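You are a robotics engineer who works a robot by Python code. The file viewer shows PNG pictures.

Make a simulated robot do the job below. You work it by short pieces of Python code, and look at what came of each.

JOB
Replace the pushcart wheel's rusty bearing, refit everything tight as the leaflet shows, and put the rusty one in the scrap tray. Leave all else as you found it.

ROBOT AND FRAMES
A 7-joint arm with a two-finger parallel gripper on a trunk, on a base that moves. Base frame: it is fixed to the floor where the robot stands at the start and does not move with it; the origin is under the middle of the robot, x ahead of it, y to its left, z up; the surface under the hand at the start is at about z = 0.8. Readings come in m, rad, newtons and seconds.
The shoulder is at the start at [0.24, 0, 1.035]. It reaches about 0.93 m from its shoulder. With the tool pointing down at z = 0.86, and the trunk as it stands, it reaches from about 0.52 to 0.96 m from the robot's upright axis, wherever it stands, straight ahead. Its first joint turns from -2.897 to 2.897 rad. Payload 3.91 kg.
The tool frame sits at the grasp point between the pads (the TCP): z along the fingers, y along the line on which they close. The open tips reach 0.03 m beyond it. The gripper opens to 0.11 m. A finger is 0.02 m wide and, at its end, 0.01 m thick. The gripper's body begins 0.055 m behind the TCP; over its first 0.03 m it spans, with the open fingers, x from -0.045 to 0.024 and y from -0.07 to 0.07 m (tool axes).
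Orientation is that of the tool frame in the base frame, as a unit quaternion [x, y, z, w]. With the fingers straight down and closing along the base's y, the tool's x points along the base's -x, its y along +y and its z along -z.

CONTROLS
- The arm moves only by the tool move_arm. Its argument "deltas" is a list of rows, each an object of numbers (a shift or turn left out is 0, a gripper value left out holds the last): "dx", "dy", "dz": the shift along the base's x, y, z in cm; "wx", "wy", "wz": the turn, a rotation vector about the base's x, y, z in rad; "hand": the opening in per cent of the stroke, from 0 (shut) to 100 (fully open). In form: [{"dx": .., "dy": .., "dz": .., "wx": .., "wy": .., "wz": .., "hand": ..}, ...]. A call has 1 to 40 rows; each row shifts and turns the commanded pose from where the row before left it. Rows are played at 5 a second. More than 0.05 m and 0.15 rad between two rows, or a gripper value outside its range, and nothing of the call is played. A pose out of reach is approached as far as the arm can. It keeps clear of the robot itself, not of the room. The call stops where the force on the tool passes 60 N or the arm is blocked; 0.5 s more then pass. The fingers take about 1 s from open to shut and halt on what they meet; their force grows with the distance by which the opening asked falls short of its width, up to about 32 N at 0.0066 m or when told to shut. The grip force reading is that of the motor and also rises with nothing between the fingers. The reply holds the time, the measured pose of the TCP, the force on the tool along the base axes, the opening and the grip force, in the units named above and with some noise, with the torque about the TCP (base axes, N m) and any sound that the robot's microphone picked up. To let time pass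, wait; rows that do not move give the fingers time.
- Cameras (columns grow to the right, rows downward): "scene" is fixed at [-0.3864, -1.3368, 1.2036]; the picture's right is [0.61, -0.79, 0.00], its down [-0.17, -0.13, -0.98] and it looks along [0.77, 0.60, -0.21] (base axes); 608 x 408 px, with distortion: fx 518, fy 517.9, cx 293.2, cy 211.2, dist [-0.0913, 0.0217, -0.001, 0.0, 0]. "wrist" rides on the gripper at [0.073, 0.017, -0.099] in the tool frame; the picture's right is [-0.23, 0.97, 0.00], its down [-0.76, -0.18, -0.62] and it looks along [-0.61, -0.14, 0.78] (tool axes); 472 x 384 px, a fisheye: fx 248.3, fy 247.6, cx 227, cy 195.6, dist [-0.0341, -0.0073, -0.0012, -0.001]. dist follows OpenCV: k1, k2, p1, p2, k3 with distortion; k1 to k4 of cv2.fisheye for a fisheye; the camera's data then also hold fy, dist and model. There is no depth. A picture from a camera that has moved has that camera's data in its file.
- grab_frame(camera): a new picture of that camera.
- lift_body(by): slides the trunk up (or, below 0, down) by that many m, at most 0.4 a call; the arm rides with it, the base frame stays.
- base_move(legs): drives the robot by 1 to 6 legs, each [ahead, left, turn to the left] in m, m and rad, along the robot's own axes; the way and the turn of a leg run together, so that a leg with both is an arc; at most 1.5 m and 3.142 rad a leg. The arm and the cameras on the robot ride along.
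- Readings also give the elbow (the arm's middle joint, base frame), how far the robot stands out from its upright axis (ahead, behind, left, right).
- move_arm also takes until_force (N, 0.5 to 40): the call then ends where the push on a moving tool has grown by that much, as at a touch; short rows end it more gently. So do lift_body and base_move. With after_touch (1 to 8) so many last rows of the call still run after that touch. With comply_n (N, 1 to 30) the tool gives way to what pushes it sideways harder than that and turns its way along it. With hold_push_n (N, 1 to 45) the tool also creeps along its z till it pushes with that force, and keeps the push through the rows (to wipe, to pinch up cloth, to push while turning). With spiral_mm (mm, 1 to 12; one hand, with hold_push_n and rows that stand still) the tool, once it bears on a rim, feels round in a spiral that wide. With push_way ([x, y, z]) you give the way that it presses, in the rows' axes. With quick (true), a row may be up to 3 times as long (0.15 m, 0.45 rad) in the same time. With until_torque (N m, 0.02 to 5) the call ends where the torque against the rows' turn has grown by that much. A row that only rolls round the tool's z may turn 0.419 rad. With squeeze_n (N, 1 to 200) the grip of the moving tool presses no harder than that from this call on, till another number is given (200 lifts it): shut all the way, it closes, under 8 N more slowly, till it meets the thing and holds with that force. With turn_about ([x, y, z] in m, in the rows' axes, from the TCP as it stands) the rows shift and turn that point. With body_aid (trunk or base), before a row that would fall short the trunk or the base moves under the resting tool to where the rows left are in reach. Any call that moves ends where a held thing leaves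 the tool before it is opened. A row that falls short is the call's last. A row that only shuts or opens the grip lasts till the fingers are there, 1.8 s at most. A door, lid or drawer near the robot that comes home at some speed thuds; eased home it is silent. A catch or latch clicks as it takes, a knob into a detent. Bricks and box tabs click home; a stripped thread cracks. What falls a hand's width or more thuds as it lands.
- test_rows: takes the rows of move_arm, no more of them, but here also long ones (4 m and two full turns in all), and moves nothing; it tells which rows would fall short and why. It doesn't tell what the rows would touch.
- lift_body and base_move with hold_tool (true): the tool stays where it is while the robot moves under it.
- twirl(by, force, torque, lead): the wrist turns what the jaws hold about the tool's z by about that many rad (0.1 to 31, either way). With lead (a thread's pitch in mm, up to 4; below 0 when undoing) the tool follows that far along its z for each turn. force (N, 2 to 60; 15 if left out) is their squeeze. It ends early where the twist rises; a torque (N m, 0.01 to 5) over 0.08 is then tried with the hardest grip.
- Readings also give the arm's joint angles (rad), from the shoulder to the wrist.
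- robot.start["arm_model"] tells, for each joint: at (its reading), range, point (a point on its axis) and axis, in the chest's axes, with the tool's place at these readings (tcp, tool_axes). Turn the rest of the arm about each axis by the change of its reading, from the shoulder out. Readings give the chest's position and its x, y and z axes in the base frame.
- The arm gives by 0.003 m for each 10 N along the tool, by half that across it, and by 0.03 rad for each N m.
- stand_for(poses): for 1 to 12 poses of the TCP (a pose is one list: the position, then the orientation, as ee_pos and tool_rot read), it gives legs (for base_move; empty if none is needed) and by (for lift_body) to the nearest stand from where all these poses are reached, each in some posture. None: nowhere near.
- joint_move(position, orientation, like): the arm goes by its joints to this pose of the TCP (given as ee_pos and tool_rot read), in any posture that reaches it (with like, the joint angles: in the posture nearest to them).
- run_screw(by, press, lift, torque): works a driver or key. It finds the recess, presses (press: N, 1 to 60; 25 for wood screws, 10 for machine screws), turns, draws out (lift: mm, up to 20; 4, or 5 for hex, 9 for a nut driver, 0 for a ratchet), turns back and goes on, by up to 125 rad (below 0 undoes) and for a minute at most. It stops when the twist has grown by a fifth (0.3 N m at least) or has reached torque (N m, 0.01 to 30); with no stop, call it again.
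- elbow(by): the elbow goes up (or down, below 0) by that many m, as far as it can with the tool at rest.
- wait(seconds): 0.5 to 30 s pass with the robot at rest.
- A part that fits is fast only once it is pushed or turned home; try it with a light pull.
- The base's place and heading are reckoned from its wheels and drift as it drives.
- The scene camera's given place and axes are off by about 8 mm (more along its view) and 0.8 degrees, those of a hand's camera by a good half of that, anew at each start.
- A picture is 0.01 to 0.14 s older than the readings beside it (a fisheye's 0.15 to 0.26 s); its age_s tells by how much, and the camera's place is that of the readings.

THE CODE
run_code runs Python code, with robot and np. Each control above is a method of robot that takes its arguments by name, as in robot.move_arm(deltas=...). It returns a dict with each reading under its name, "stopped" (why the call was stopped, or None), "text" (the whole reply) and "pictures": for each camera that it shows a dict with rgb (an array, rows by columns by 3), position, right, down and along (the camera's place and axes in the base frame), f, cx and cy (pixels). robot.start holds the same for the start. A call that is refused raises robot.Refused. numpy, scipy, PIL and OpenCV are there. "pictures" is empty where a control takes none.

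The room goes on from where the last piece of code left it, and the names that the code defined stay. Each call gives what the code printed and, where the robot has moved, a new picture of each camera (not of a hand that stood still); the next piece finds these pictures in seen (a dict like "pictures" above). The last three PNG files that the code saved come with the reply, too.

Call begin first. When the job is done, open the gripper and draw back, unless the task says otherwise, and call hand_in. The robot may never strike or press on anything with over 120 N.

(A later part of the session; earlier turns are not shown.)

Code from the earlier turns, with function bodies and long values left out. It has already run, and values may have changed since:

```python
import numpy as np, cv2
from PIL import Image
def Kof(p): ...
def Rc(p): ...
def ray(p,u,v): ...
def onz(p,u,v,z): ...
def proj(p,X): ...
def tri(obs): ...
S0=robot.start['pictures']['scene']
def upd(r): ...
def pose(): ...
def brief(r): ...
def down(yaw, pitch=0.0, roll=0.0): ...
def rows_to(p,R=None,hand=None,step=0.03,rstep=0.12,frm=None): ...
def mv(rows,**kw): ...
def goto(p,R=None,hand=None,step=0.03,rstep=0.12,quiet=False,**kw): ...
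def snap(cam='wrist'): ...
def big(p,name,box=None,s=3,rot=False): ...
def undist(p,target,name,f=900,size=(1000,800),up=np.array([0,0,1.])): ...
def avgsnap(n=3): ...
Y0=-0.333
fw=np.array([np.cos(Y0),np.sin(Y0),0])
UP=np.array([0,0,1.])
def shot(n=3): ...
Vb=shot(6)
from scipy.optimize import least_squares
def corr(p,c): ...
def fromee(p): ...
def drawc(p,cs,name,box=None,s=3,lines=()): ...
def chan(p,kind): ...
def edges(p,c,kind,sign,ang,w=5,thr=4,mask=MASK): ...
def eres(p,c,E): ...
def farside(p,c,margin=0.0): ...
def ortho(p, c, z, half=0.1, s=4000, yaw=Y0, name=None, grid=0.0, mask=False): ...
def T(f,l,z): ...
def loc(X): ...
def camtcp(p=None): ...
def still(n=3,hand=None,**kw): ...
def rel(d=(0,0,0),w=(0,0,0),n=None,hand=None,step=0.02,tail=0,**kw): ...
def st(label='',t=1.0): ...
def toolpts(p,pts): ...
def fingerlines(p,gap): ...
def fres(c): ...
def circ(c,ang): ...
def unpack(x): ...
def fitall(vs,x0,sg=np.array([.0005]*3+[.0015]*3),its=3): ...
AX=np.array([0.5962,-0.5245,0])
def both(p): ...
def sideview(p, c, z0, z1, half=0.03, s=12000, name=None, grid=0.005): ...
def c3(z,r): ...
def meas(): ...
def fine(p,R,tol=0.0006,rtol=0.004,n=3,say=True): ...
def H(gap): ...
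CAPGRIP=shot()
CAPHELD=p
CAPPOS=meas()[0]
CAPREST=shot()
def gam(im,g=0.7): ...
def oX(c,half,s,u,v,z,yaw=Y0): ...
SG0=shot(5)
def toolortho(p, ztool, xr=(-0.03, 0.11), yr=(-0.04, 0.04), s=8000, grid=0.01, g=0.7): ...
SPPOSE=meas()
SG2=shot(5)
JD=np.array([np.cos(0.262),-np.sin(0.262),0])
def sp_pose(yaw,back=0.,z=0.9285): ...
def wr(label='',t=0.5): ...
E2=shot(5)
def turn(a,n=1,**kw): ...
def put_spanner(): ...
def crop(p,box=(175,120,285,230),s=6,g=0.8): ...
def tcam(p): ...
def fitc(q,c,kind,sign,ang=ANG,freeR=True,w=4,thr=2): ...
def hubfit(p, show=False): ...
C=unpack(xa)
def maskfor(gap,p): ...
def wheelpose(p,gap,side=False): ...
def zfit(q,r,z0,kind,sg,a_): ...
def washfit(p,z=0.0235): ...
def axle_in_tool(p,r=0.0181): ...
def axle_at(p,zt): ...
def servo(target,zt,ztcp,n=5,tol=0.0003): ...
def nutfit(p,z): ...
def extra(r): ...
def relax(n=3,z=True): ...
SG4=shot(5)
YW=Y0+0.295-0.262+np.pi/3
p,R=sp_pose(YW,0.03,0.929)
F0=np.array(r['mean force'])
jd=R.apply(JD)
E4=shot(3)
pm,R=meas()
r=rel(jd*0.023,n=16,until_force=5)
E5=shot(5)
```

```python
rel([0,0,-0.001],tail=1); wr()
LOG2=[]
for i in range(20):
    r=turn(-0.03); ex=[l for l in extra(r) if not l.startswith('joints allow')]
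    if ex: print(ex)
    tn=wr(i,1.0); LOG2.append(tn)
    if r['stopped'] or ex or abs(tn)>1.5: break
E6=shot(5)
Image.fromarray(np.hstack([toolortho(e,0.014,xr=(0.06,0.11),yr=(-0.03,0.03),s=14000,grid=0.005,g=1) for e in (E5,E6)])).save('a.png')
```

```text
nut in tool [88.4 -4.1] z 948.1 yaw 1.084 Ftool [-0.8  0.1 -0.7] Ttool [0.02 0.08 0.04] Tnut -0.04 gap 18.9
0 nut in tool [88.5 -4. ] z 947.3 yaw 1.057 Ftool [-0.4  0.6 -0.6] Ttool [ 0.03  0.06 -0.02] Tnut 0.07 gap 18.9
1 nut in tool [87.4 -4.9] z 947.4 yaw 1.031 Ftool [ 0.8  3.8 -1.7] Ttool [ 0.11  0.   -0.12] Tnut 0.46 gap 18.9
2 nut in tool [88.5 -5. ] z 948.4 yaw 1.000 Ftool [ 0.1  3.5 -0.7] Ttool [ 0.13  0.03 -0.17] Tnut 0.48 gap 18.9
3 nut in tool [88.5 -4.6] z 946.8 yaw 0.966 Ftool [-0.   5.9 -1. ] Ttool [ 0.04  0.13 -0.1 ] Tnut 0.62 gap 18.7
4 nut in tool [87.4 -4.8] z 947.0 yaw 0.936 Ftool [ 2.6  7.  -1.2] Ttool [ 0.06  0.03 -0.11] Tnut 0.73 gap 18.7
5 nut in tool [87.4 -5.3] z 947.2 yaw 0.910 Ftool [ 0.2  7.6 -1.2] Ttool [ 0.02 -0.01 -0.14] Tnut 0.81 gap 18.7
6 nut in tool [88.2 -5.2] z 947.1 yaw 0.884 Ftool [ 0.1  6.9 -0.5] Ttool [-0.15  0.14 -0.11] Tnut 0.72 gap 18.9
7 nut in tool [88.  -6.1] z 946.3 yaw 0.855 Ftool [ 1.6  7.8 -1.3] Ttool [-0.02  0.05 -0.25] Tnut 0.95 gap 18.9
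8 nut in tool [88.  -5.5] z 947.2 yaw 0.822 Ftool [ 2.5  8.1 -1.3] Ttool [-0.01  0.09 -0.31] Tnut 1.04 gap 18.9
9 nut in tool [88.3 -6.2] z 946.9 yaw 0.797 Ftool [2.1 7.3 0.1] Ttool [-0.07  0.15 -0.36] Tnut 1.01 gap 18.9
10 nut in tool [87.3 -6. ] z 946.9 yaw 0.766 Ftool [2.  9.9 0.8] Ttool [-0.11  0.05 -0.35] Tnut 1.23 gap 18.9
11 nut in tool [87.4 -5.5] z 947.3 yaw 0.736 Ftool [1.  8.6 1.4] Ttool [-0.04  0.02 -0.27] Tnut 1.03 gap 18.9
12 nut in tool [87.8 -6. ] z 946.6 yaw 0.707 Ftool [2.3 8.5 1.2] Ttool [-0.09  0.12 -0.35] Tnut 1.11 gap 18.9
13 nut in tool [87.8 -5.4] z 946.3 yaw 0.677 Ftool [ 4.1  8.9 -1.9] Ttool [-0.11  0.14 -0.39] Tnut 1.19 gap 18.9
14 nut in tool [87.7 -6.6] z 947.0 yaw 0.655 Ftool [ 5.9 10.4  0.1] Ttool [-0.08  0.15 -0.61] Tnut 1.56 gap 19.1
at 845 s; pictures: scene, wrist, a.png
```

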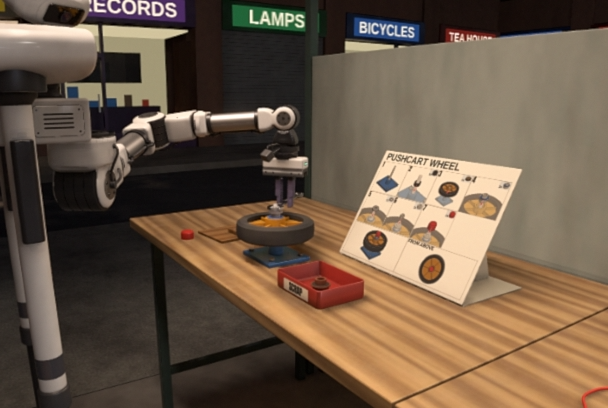

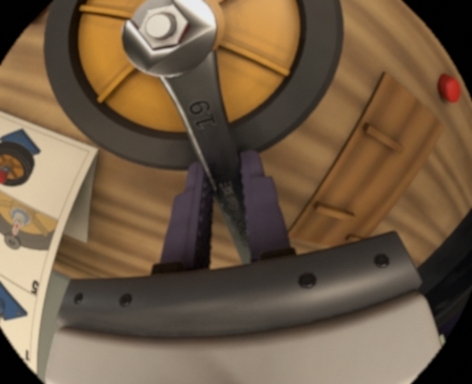

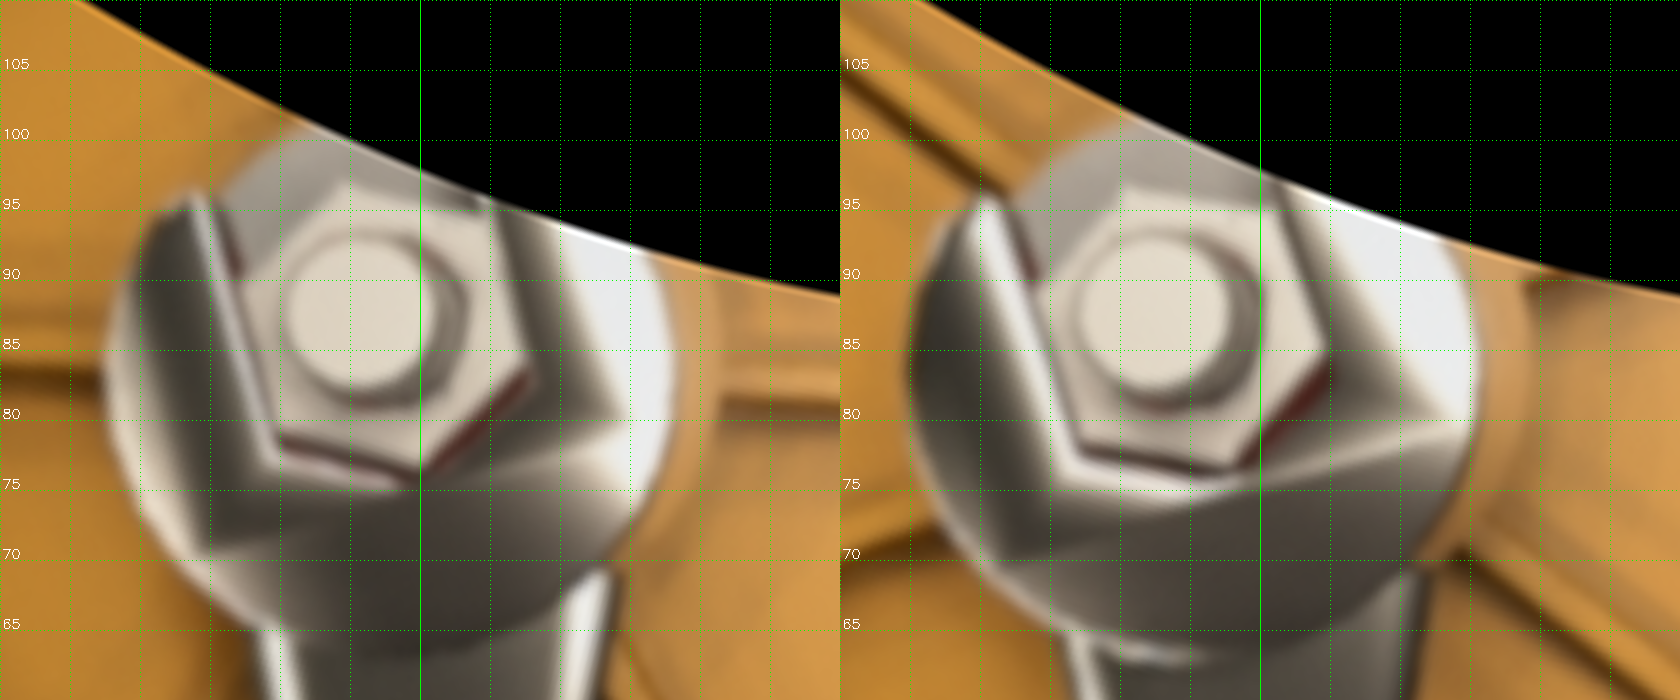

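```python
print([round(wr('hold',1.0),2) for i in range(3)])
r=turn(-0.012); print([l for l in extra(r) if not l.startswith('joints allow')])
print([round(wr('more',1.0),2) for i in range(3)])
for i in range(8):
    r=turn(0.025); tn=wr('unload',0.5)
    if tn<0.15: break
E7=shot(5)
Image.fromarray(np.hstack([toolortho(e,0.014,xr=(0.06,0.11),yr=(-0.03,0.03),s=14000,grid=0.005,g=1) for e in (E2,E7)])).save('a.png')
```

```text
hold nut in tool [87.7 -6.6] z 947.0 yaw 0.655 Ftool [ 4.8 10.6  0.8] Ttool [-0.13  0.16 -0.62] Tnut 1.58 gap 19.1
hold nut in tool [87.7 -6.5] z 947.0 yaw 0.655 Ftool [ 5.8 11.   0. ] Ttool [-0.12  0.18 -0.63] Tnut 1.63 gap 19.1
hold nut in tool [87.7 -6.5] z 947.2 yaw 0.655 Ftool [ 5.5 10.4 -0.1] Ttool [-0.13  0.1  -0.62] Tnut 1.56 gap 19.1
[np.float64(1.58), np.float64(1.63), np.float64(1.56)]
[]
more nut in tool [87.2 -6.6] z 946.6 yaw 0.645 Ftool [ 5.1 12.6  0.8] Ttool [-0.17  0.09 -0.64] Tnut 1.78 gap 19.1
more nut in tool [87.1 -6.6] z 946.6 yaw 0.644 Ftool [ 5.  13.5 -0. ] Ttool [-0.21  0.06 -0.65] Tnut 1.86 gap 19.1
more nut in tool [87.1 -6.6] z 946.6 yaw 0.644 Ftool [ 5.5 13.7 -0. ] Ttool [-0.18  0.12 -0.65] Tnut 1.88 gap 19.1
[np.float64(1.78), np.float64(1.86), np.float64(1.88)]
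unload nut in tool [87.4 -6.4] z 946.8 yaw 0.656 Ftool [ 2.4 11.7 -1.5] Ttool [-0.17  0.08 -0.29] Tnut 1.32 gap 19.1
unload nut in tool [88.5 -5.3] z 947.0 yaw 0.677 Ftool [1.9 5.1 0.6] Ttool [-0.09  0.02 -0.09] Tnut 0.55 gap 18.9
unload nut in tool [88.3 -4.8] z 946.2 yaw 0.695 Ftool [ 0.7  1.5 -0.3] Ttool [-0.09 -0.    0.03] Tnut 0.11 gap 18.9
at 855 s; pictures: scene, wrist, a.png
```

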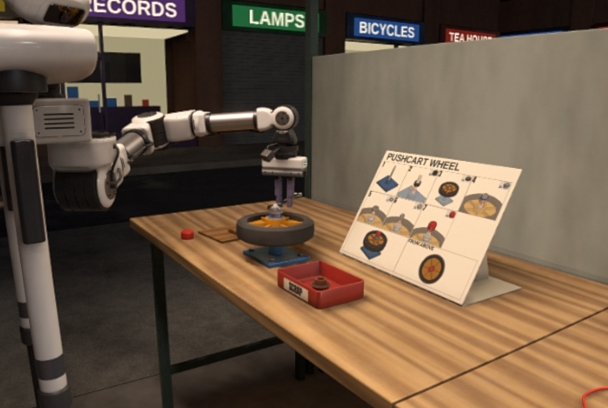

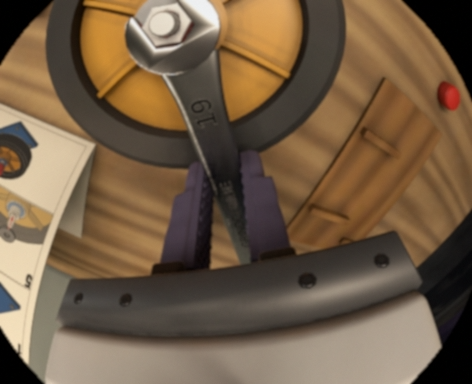

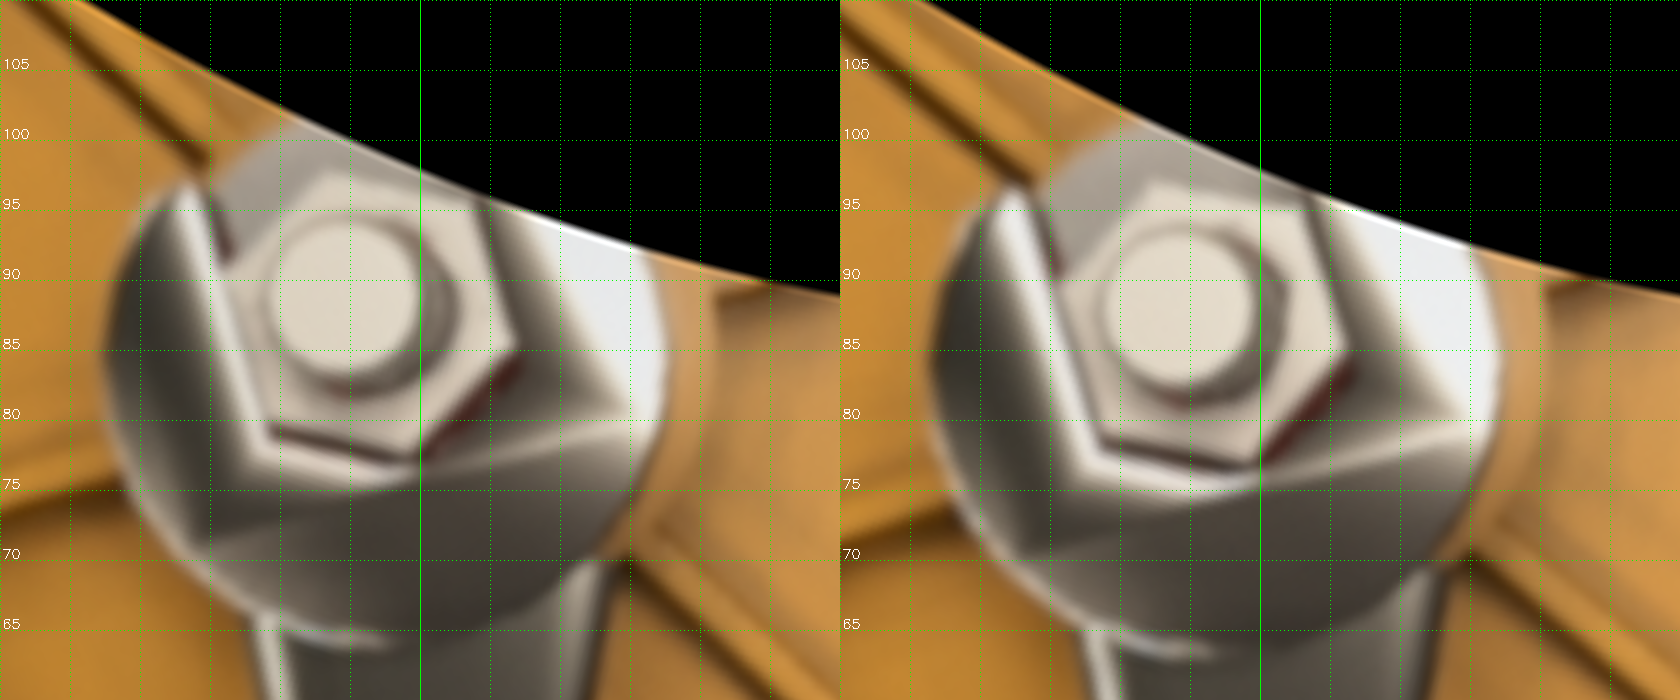

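```python
r=turn(0.018); wr()
p,R=meas(); r=rel(-R.apply(JD)*0.03,n=12,until_force=6); print(r['stopped']); wr('off')
if not r['stopped']:
    r=rel([0,0,0.045])
    SPPOSE_ORIG=SPPOSE; SPPOSE=(SPPOSE_ORIG[0]-0.0008*fw,SPPOSE_ORIG[1])
    e=put_spanner()
    Image.fromarray(np.hstack([toolortho(SG0,0.014),toolortho(e,0.014)])).save('a.png')
    goto(T(0.05,0.243,0.92),down(Y0+0.07),hand=H(0.056))
    r=goto(np.r_[CAPPOS[:2],0.92],down(Y0)); print(r['joint angles'])
    goto(np.r_[CAPPOS[:2],0.865],down(Y0))
    fine(np.r_[CAPPOS[:2],0.862],down(Y0))
    a=shot(3)
    Image.fromarray(np.hstack([crop(q,box=(165,90,295,220),s=5) for q in(CAPREST,a)])).save('b.png')
```

```text
nut in tool [87.7 -5.2] z 947.7 yaw 0.712 Ftool [-1.3 -1.2 -0.1] Ttool [ 0.01 -0.04 -0.  ] Tnut -0.11 gap 18.9
None
off nut in tool [117.2 -11.6] z 947.0 yaw 0.711 Ftool [ 0.4 -0.7 -0.5] Ttool [-0.02  0.02  0.01] Tnut -0.09 gap 18.9
t 861.5 pos [0.7242, -0.3111, 0.9884] z [ 0.005 -0.007 -1.   ] yaw-0.255 F [-0.6, -0.9, -2.1] T [-0.01, -0.01, -0.04] gap 0.0189 gf 32.2 stop None
t 862.9 pos [0.7214, -0.3115, 0.8609] z [ 0.005 -0.007 -1.   ] yaw-0.263 F [0.0, -0.3, -1.4] T [0.02, 0.01, 0.01] gap 0.0189 gf 32.1 stop None
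fine ee [ 49.8 243.8 848.6] cam [ 48.  242.6 847.8] tilt [3.  0.2] yaw 0.070 Fflz [ 0.3 -0.4 -2.5] T [-0.   -0.02  0.  ] gap 18.9 gf 32.5
stopped in row 9: the force on the tool changed by as much as was asked; the commanded pose now lies on the row's line, as far along as the tool got
set ee [ 48.9 242.6 839.8] cam [ 48.5 242.1 839.2] tilt [6.6 1.3] yaw 0.069 Fflz [-0.5 -0.2 -1.2] T [-0.03  0.03 -0.04] gap 18.9 gf 32.3
t 874.3 pos [0.723, -0.3123, 0.9193] z [-0.002  0.002 -1.   ] yaw-0.265 F [-0.1, 0.0, -0.7] T [0.01, -0.03, 0.02] gap 0.0558 gf 0.0 stop None
t 876.0 pos [0.5815, -0.201, 0.9193] z [ 0.001 -0.006 -1.   ] yaw-0.327 F [-0.8, -0.6, -1.6] T [-0.04, 0.02, -0.02] gap 0.0558 gf 0.0 stop None
[-1.723, 1.655, 1.375, 1.997, 1.408, 1.709, 2.841]
t 876.9 pos [0.5825, -0.203, 0.8646] z [ 0.003  0.004 -1.   ] yaw-0.336 F [0.6, 0.0, 0.1] T [-0.04, 0.04, -0.01] gap 0.0558 gf 0.0 stop None
fine ee [-121.1  300.2  863. ] cam [-121.   298.1  863. ] tilt [-1.2  1.6] yaw 0.001 Fflz [-0.3 -0.1 -0.2] T [-0.02 -0.04 -0.01] gap 55.8 gf 0.2
at 881 s; pictures: scene, wrist, a.png, b.png
```

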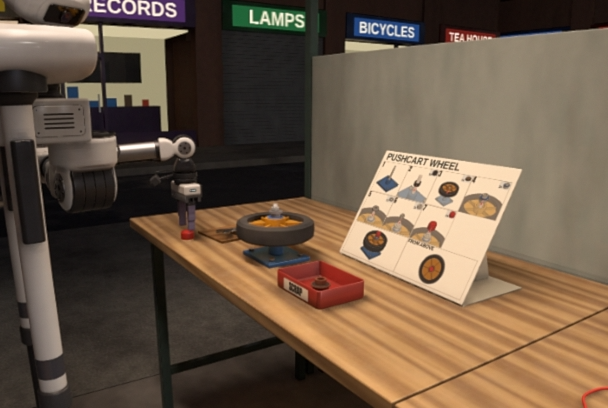

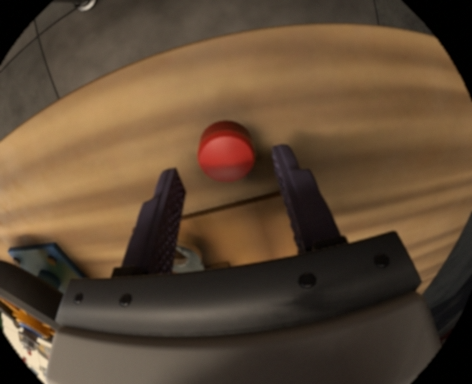

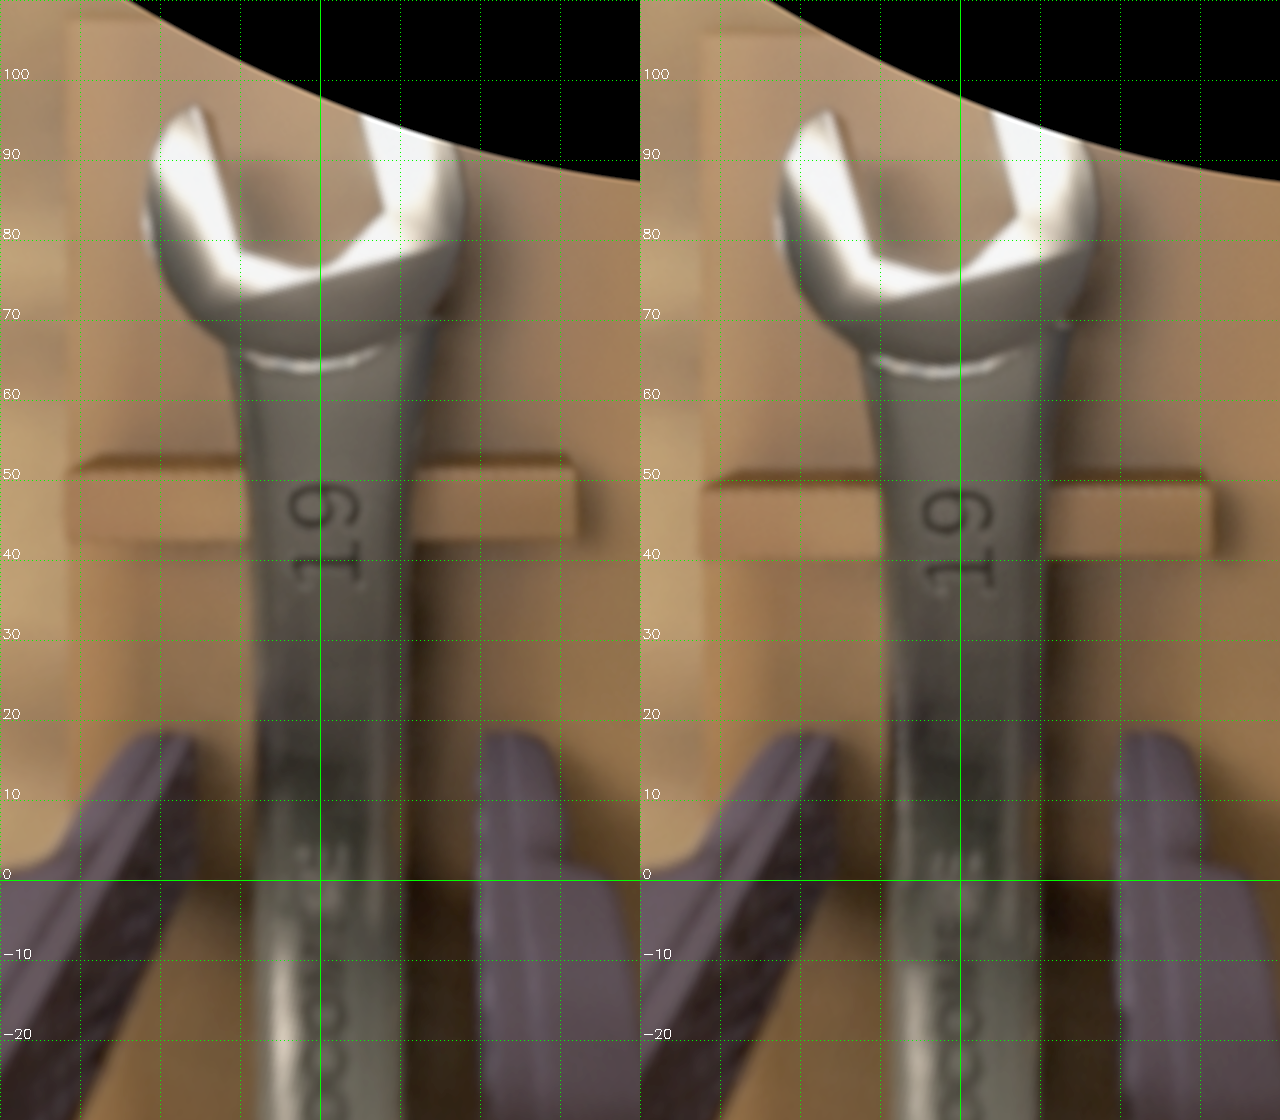

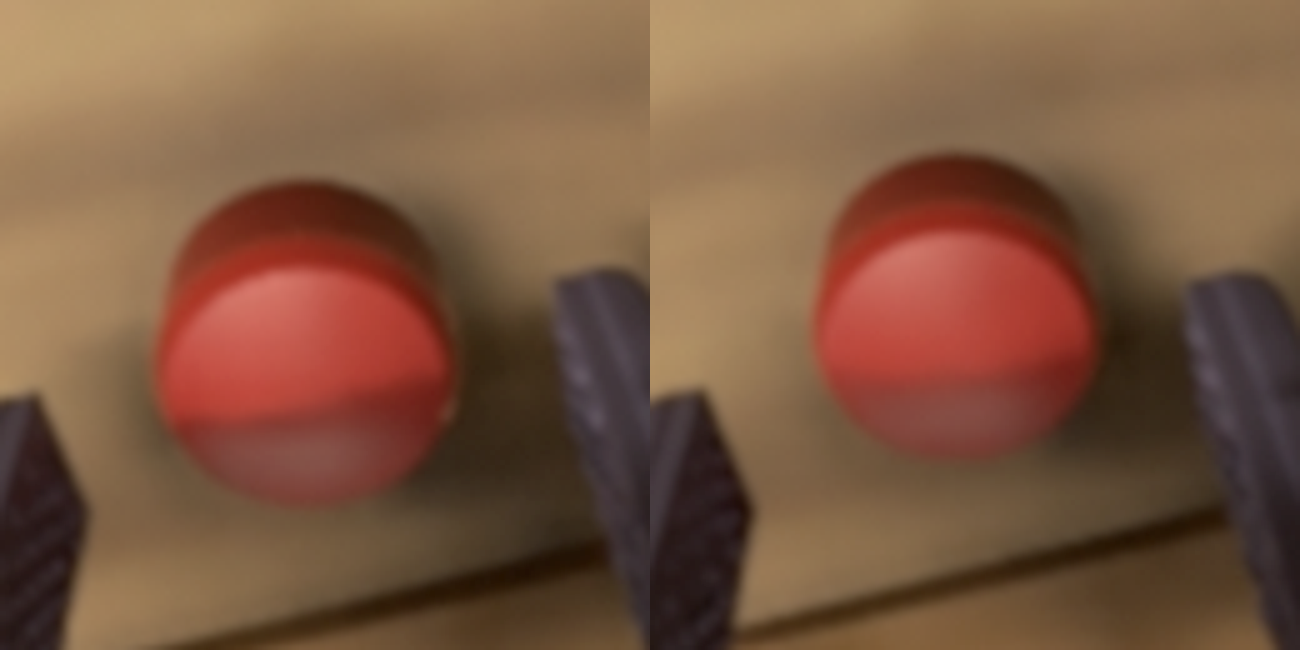

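```python
rel([0,0,-0.029],n=8,until_force=4)
fine(np.r_[CAPPOS[:2],0.8325],down(Y0))
r=still(6,hand=0,squeeze_n=30); st('grip')
zg=meas()[0][2]
rel([0,0,0.02],n=4)
goto(T(-0.12,0.30,1.005),down(Y0))
goto(T(0,0,1.005),down(Y0))
fine(T(0,0,0.99),down(Y0))
c=shot(4)
AF_=np.linspace(np.pi-1.1,np.pi+1.1,24); AN_=np.linspace(-0.9,0.9,20)
def capfit(p): return fitc(tcam(p),[0,0,0.0105,0.017],'red',-1,AF_,freeR=False)[0],fitc(tcam(p),[0,0,0.032,0.019],'red',-1,AN_,freeR=False)[0]
print(capfit(CAPGRIP),capfit(CAPHELD),capfit(c),sep='\n')
print(axle_at(c,0.032)[0])
Image.fromarray(np.hstack([crop(q,box=(175,80,285,220),s=5) for q in(CAPGRIP,CAPHELD,c)])).save('a.png')
```

```text
fine ee [-119.6  299.7  831.7] cam [-119.   298.6  831.4] tilt [-7.9  5.3] yaw -0.000 Fflz [ 0.5 -0.2  0. ] T [ 0.03 -0.01  0.  ] gap 55.8 gf 0.1
grip ee [-119.6  299.6  831.6] cam [-119.   298.6  831.3] tilt [-8.   5.2] yaw -0.000 Fflz [-0.   0.1 -0.3] T [-0.01 -0.   -0.01] gap 36.9 gf 31.5
t 892.4 pos [0.58, -0.2006, 1.0043] z [ 0.     0.002 -1.   ] yaw-0.332 F [-0.5, -0.4, -0.5] T [0.0, 0.02, 0.01] gap 0.0369 gf 31.5 stop None
t 895.1 pos [0.5968, -0.5277, 1.0082] z [ 0.008 -0.001 -1.   ] yaw-0.332 F [0.3, 0.2, -0.5] T [0.03, -0.02, -0.01] gap 0.0369 gf 32.4 stop None
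fine ee [ -0.5   1.1 990.2] cam [  0.   -1.  991.2] tilt [ 3.3 -8.4] yaw 0.001 Fflz [-0.2 -0.3  0.1] T [0.02 0.02 0.  ] gap 36.9 gf 31.5
(array([-0.0001, -0.0006,  0.0105,  0.017 ]), array([ 0.0004, -0.0001,  0.032 ,  0.019 ]))
(array([0.0016, 0.0005, 0.0105, 0.017 ]), array([0.0001, 0.0001, 0.032 , 0.019 ]))
(array([0.0012, 0.0001, 0.0105, 0.017 ]), array([0.0006, 0.0001, 0.032 , 0.019 ]))
[0.0005 0.0009 0.032 ]
at 899 s; pictures: scene, wrist, a.png
```

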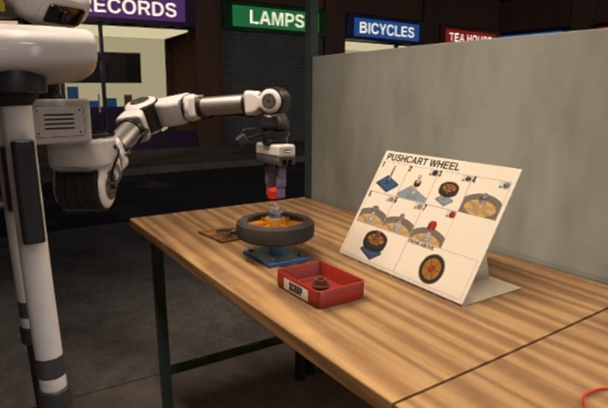

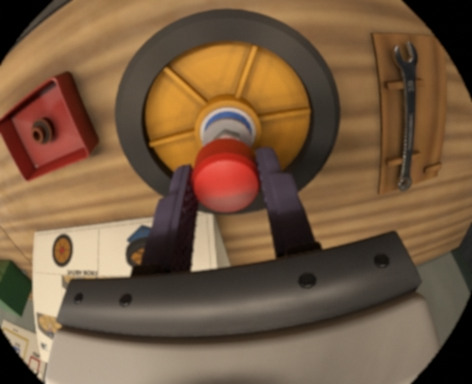

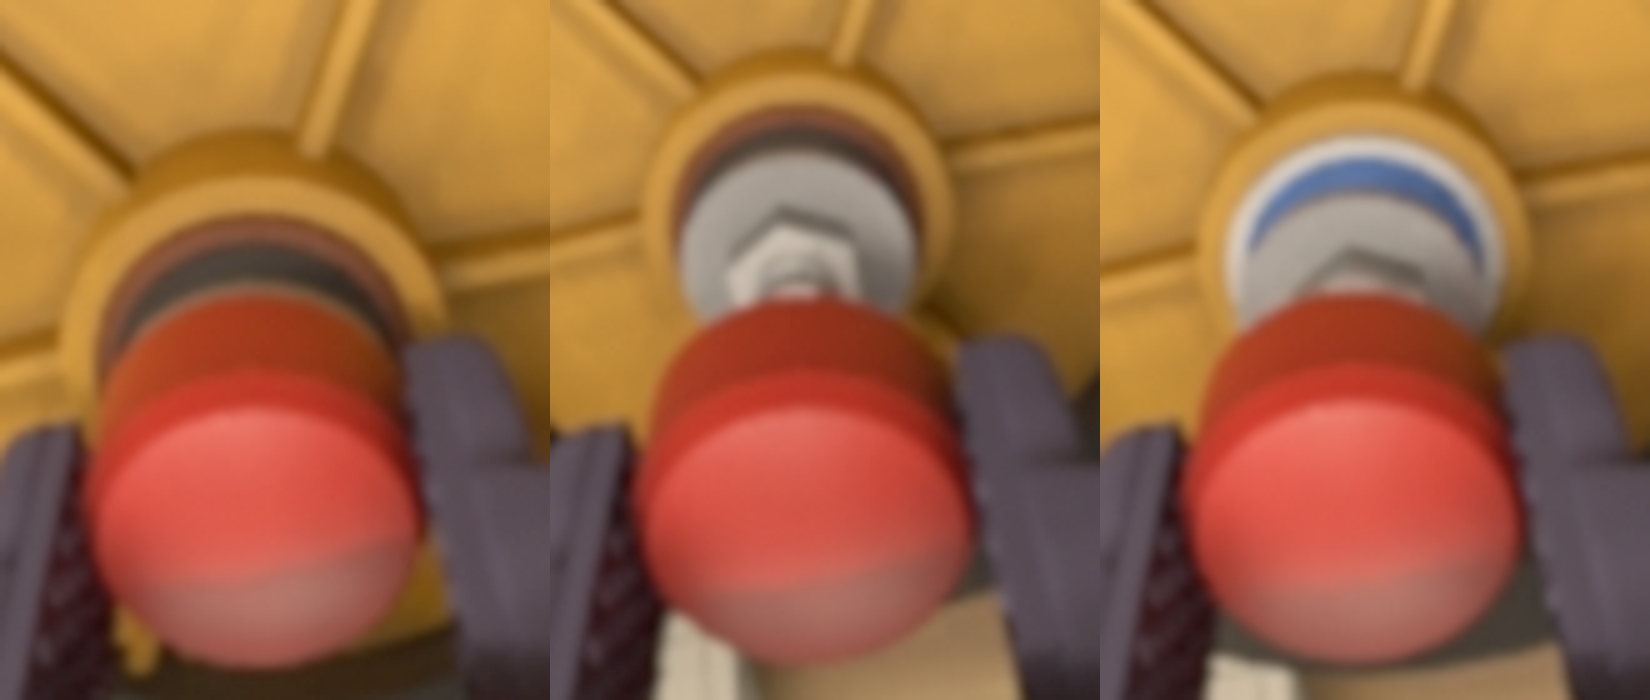

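```python
goto(T(0,0,0.979),down(Y0),step=0.005)
p=servo([0.0,0.0],0.032,0.978,n=5,tol=0.0004)
r=rel([0,0,-0.026],n=20,until_force=3);print(extra(r)); st()
a=shot(3)
Image.fromarray(np.hstack([crop(q,box=(175,80,285,220),s=5) for q in(CAPGRIP,a)])).save('a.png')
```

```text
t 900.4 pos [0.5965, -0.5264, 0.9783] z [-0.004 -0.001 -1.   ] yaw-0.334 F [0.1, -0.1, 0.4] T [0.01, 0.01, 0.01] gap 0.0369 gf 31.6 stop None
axle in tool [ 1.24  1.73 32.  ] z 978.6 tilt [-4.5  0.3]
axle in tool [ 1.11  0.33 32.  ] z 978.3 tilt [-5.8  0.3]
axle in tool [-0.19  0.26 32.  ] z 978.2 tilt [ 1.2 -1.1]
["joints allow a turn about the tool's z of: [0.873, -5.236]", "stopped in row 15: the force on the tool changed by as much as was asked; the commanded pose now lies on the row's line, as far along as the tool got"]
 ee [ -0.6   0.6 961.6] cam [ -0.4  -0.6 961.2] tilt [ 2.  -0.5] yaw -0.000 Fflz [-0.  -0.9  0. ] T [-0.01 -0.    0.01] gap 36.9 gf 32.3
at 908 s; pictures: scene, wrist, a.png
```

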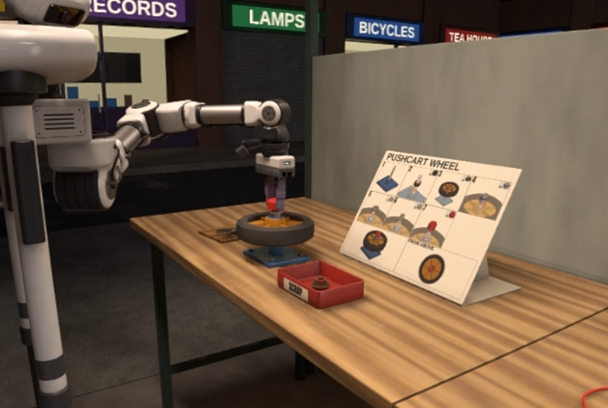

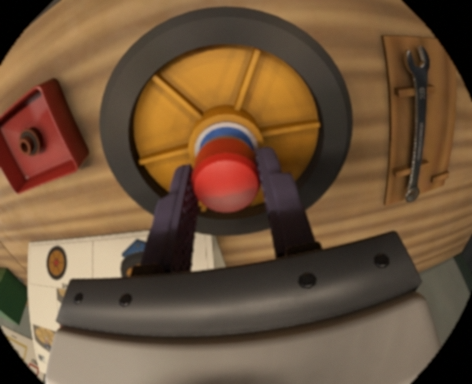

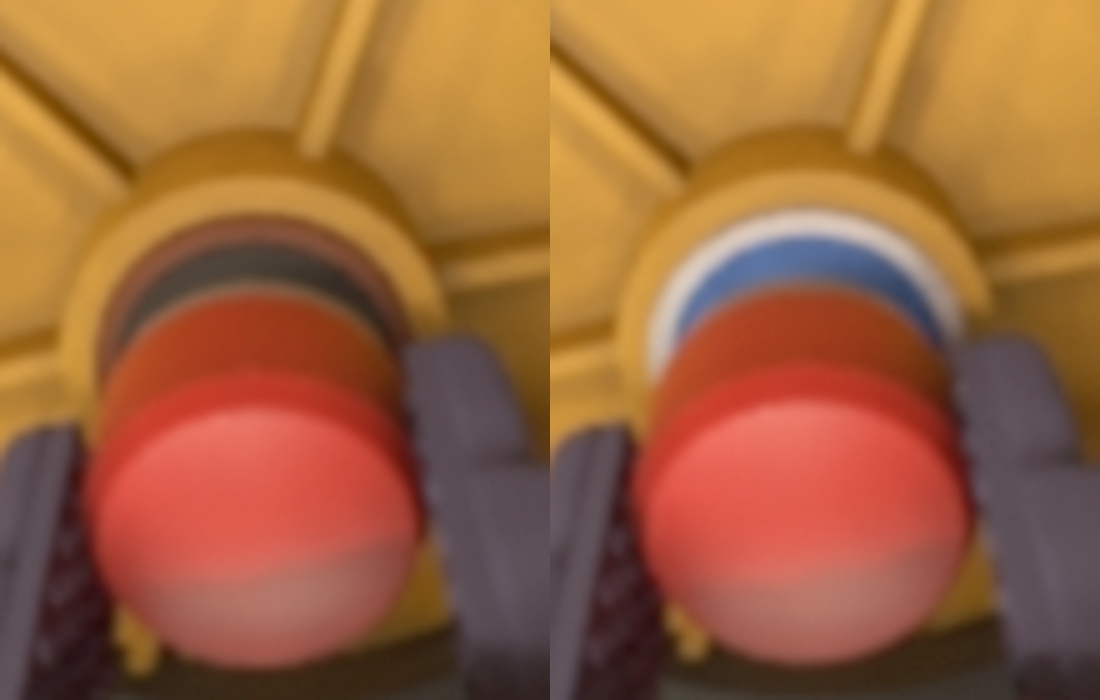

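```python
for i in range(10):
    r=rel([0,0,-0.0015],n=2); ex=[l for l in extra(r) if not l.startswith('joints allow')]
    if ex: print(ex)
    r2=st(i,0.7); ex=[l for l in extra(r2) if not l.startswith('joints allow')]
    if ex: print(ex)
    if r2['ft_force'][2]>19: break
a=shot(3)
Image.fromarray(np.hstack([crop(q,box=(175,80,285,220),s=5) for q in(CAPGRIP,a)])).save('a.png')
```

```text
0 ee [ -0.6   0.8 961.3] cam [ -2.4  -0.5 960. ] tilt [ 3.8 -1.9] yaw -0.001 Fflz [ 2.4 -0.9  1.9] T [-0.01 -0.11  0.  ] gap 36.9 gf 32.2
1 ee [ -1.    0.3 961.3] cam [ -2.1  -0.7 959.7] tilt [ 5.1 -1.4] yaw -0.001 Fflz [ 3.5 -0.9  4.5] T [-0.01 -0.13 -0.01] gap 36.9 gf 32.5
2 ee [ -0.2   1.3 957.1] cam [ -0.5  -0.7 957.2] tilt [ 6.8 -1.3] yaw -0.001 Fflz [ 4.8 -0.1  1.6] T [ 0.01 -0.06 -0.02] gap 36.9 gf 31.7
3 ee [ -0.2   1.4 956.7] cam [ -0.4  -0.6 956.7] tilt [ 5.4 -2.4] yaw -0.002 Fflz [ 3.  -1.5  2.5] T [-0.02 -0.03  0.02] gap 36.9 gf 31.8
4 ee [ -0.2   1.5 956.6] cam [ -0.4  -0.5 956.7] tilt [ 6.1 -2.7] yaw -0.001 Fflz [ 2.9 -2.4  5. ] T [-0.01 -0.    0.  ] gap 36.9 gf 32.4
5 ee [ -0.3   1.2 957. ] cam [  0.1   0.8 956.6] tilt [ 6.9 -4.4] yaw 0.000 Fflz [ 3.  -1.9  9.5] T [-0.02 -0.03  0.01] gap 36.9 gf 31.6
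['heard: snap']
6 ee [ -0.2   1.1 957.1] cam [  0.3   0.8 956.5] tilt [4.5 1.4] yaw -0.000 Fflz [ 4.8  0.2 13.8] T [ 0.05  0.13 -0.02] gap 36.9 gf 32.1
7 ee [ -0.3   1.1 957.1] cam [  0.3   0.7 956.5] tilt [5.5 1.3] yaw -0.000 Fflz [ 4.8  1.1 16.6] T [0.07 0.05 0.01] gap 36.9 gf 32.3
8 ee [ -0.3   1.1 957.1] cam [ -0.2   0.2 957.6] tilt [ 7.2 -2. ] yaw 0.000 Fflz [ 4.3 -0.9 20.7] T [0.07 0.05 0.05] gap 36.9 gf 32.2
at 920 s; pictures: scene, wrist, a.png
```

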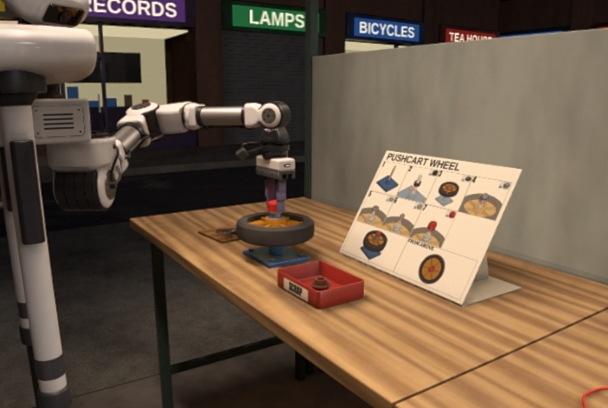

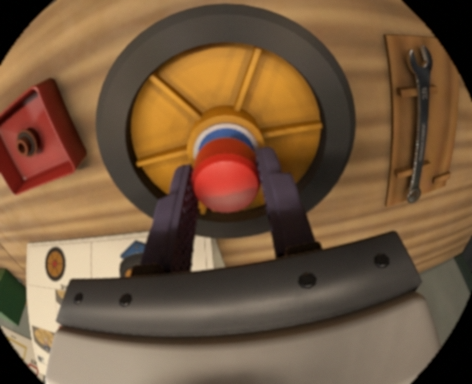

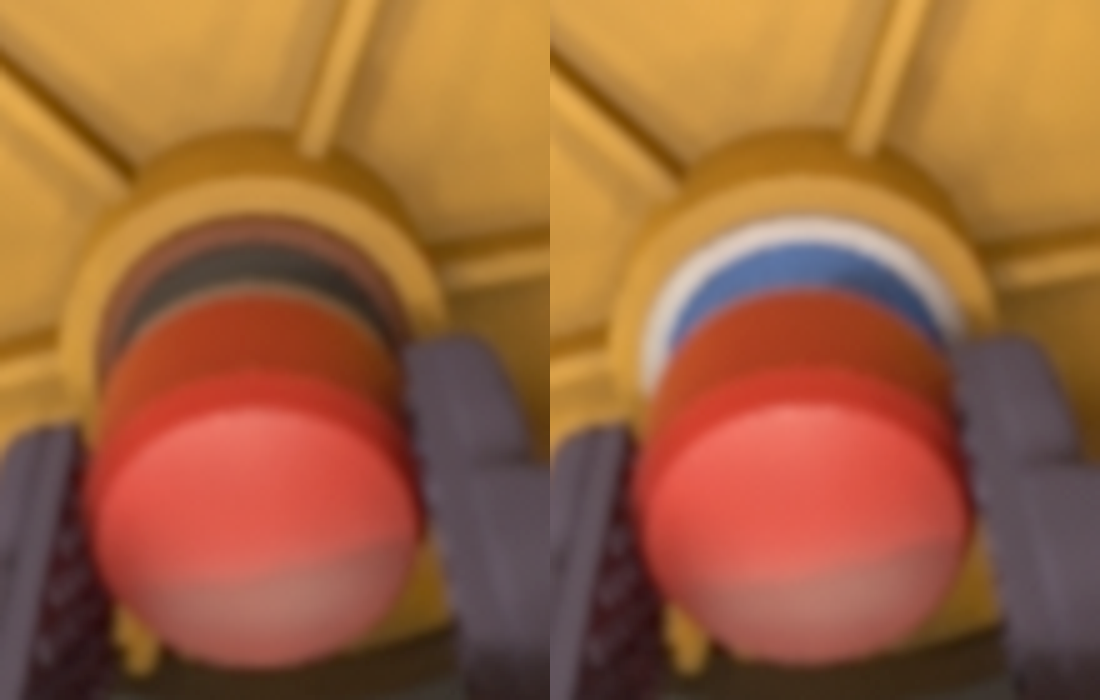

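```python
r=rel(UP*0.005+fw*0.0005,n=3); print(extra(r)); st()
r=still(6,hand=H(0.06)); print(extra(r))
r=rel([0,0,0.05],n=6,hand=H(0.06)); print(extra(r))
goto(T(0,0,1.01),down(Y0),hand=100)
goto(T(-0.02,0,0.99),down(Y0,0.85))
FN=shot(6)
def wheelpose2(p):
    q0=both(p);x=np.zeros(6);A_=np.linspace(0,2*np.pi,120,endpoint=False)
    cs={'tyre':(C['tyre'],'R',1),'web':(C['web'],'R',-1)}
    def cam(x):
        q=corr(q0,np.r_[0,0,0,x[3:]]);q['position']=q['position']+x[:3];return q
    for it in range(3):
        q=cam(x);obs=[]
        for k,(c,kind,sg) in cs.items():
            o=q['position'][:2]-np.array(c[:2]);d=o[0]*np.cos(A_)+o[1]*np.sin(A_)
            obs.append((c,edges(q,c,kind,sg,A_[d<c[3]-(0.01 if k=='tyre' else 0.04)],3)))
        x=least_squares(lambda x:np.concatenate([eres(cam(x),c,E)/0.3 for c,E in obs if len(E)]+[x[:3]/0.001,x[3:]/0.002]),x,loss='soft_l1',x_scale=1e-3).x
    return cam(x)
Image.fromarray(np.hstack([sideview(wheelpose2(e),AX,0.885,0.955,s=12000) for e in (Vb,FN)])).save('a.png')
```

```text
["joints allow a turn about the tool's z of: [0.873, -5.236]"]
 ee [ -0.3   1.2 957.1] cam [ -0.2   0.2 957.5] tilt [ 6.4 -2.3] yaw 0.000 Fflz [ 3.9 -2.   9. ] T [ 0.02 -0.03  0.02] gap 36.9 gf 31.6
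["joints allow a turn about the tool's z of: [0.873, -5.236]"]
["joints allow a turn about the tool's z of: [0.873, -5.236]"]
t 927.3 pos [0.5961, -0.5249, 1.0104] z [-0.006  0.001 -1.   ] yaw-0.334 F [0.8, 0.5, -0.2] T [-0.04, -0.03, 0.0] gap 0.1097 gf 0.0 stop None
t 929.3 pos [0.5783, -0.5183, 0.9901] z [ 0.711 -0.243 -0.66 ] yaw-0.329 F [0.6, 0.2, 0.1] T [-0.01, 0.02, -0.02] gap 0.1097 gf 0.0 stop None
at 930 s; pictures: scene, wrist, a.png
```

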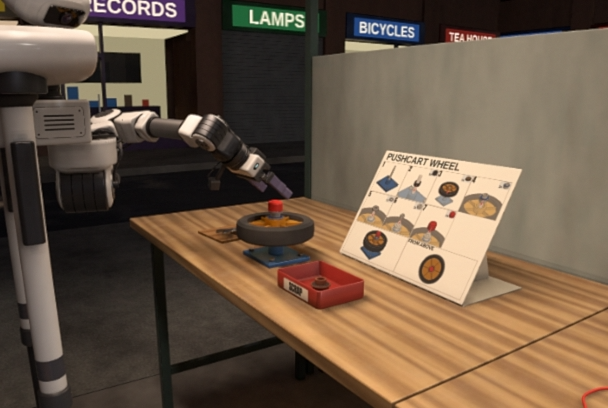

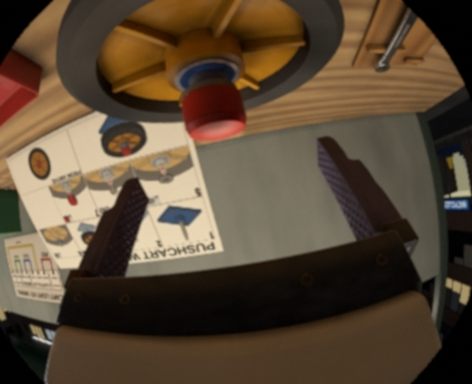

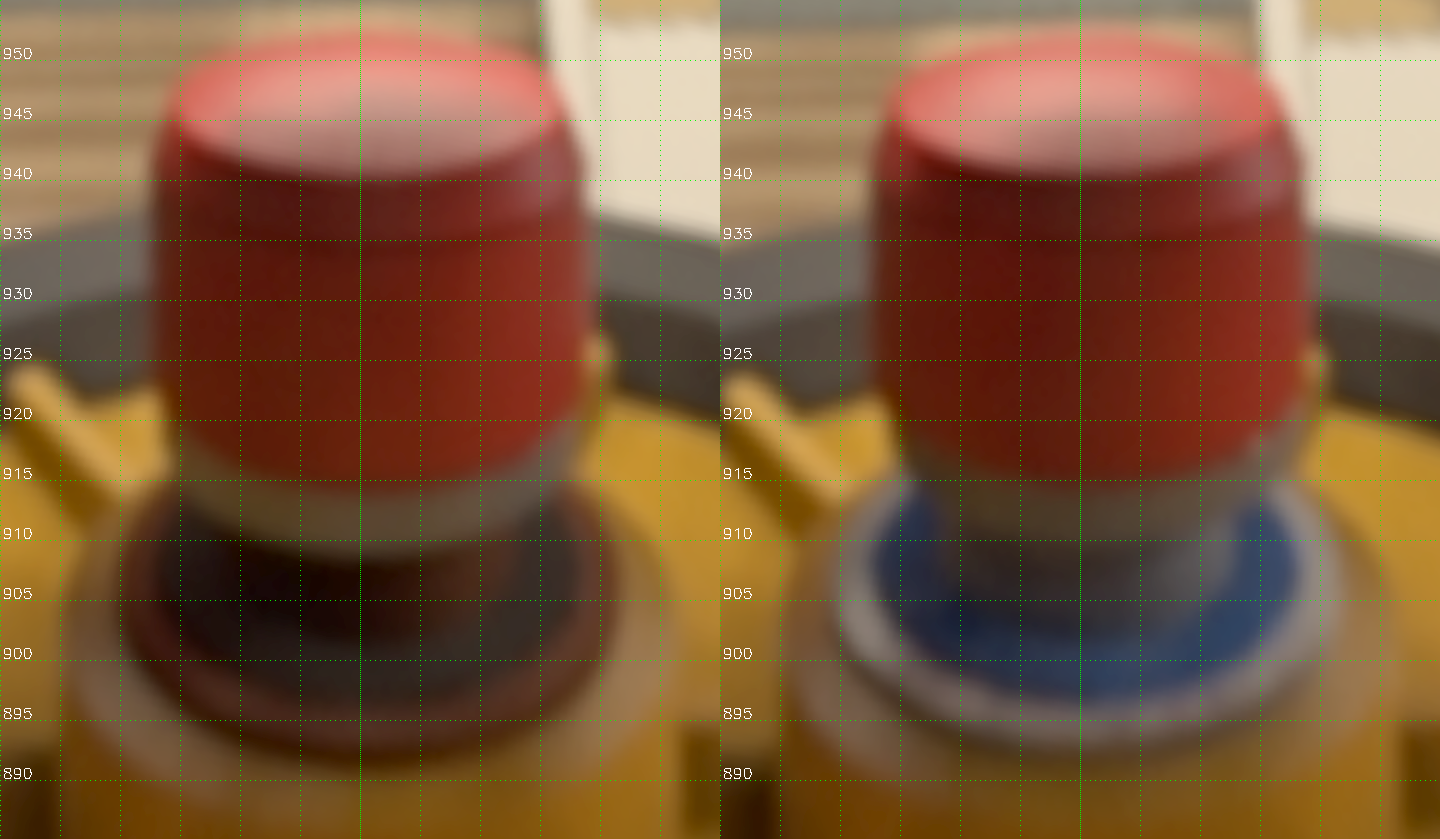

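```python
goto(T(-0.02,0,1.06),down(Y0,0.2))
goto(T(-0.02,0,1.10),down(Y0,0))
p=shot(3); big(p,'b.png',box=(0,0,472,290),s=3)
r=goto(T(-0.17,0,1.15),down(Y0,0)); upd(robot.wait(seconds=1))
S9=snap('scene')
f=lambda s:np.array(Image.fromarray(s['rgb']).crop((170,140,530,320)).resize((1260,630),Image.BICUBIC))
Image.fromarray(np.vstack([f(S0),f(S9)])).save('a.png')
```

```text
t 931.4 pos [0.5763, -0.5184, 1.0609] z [ 0.186 -0.07  -0.98 ] yaw-0.338 F [-0.1, 0.3, -0.4] T [0.03, 0.02, -0.01] gap 0.1097 gf 0.1 stop None
t 932.2 pos [0.5789, -0.5171, 1.0995] z [ 0.002 -0.002 -1.   ] yaw-0.340 F [-0.4, -0.7, 0.3] T [-0.02, 0.0, -0.01] gap 0.1097 gf 0.1 stop None
t 934.3 pos [0.4331, -0.4683, 1.1515] z [ 0.003  0.004 -1.   ] yaw-0.327 F [0.8, -0.4, 0.4] T [-0.02, -0.01, 0.0] gap 0.1097 gf 0.1 stop None
at 935 s; pictures: scene, wrist, b.png, a.png
```

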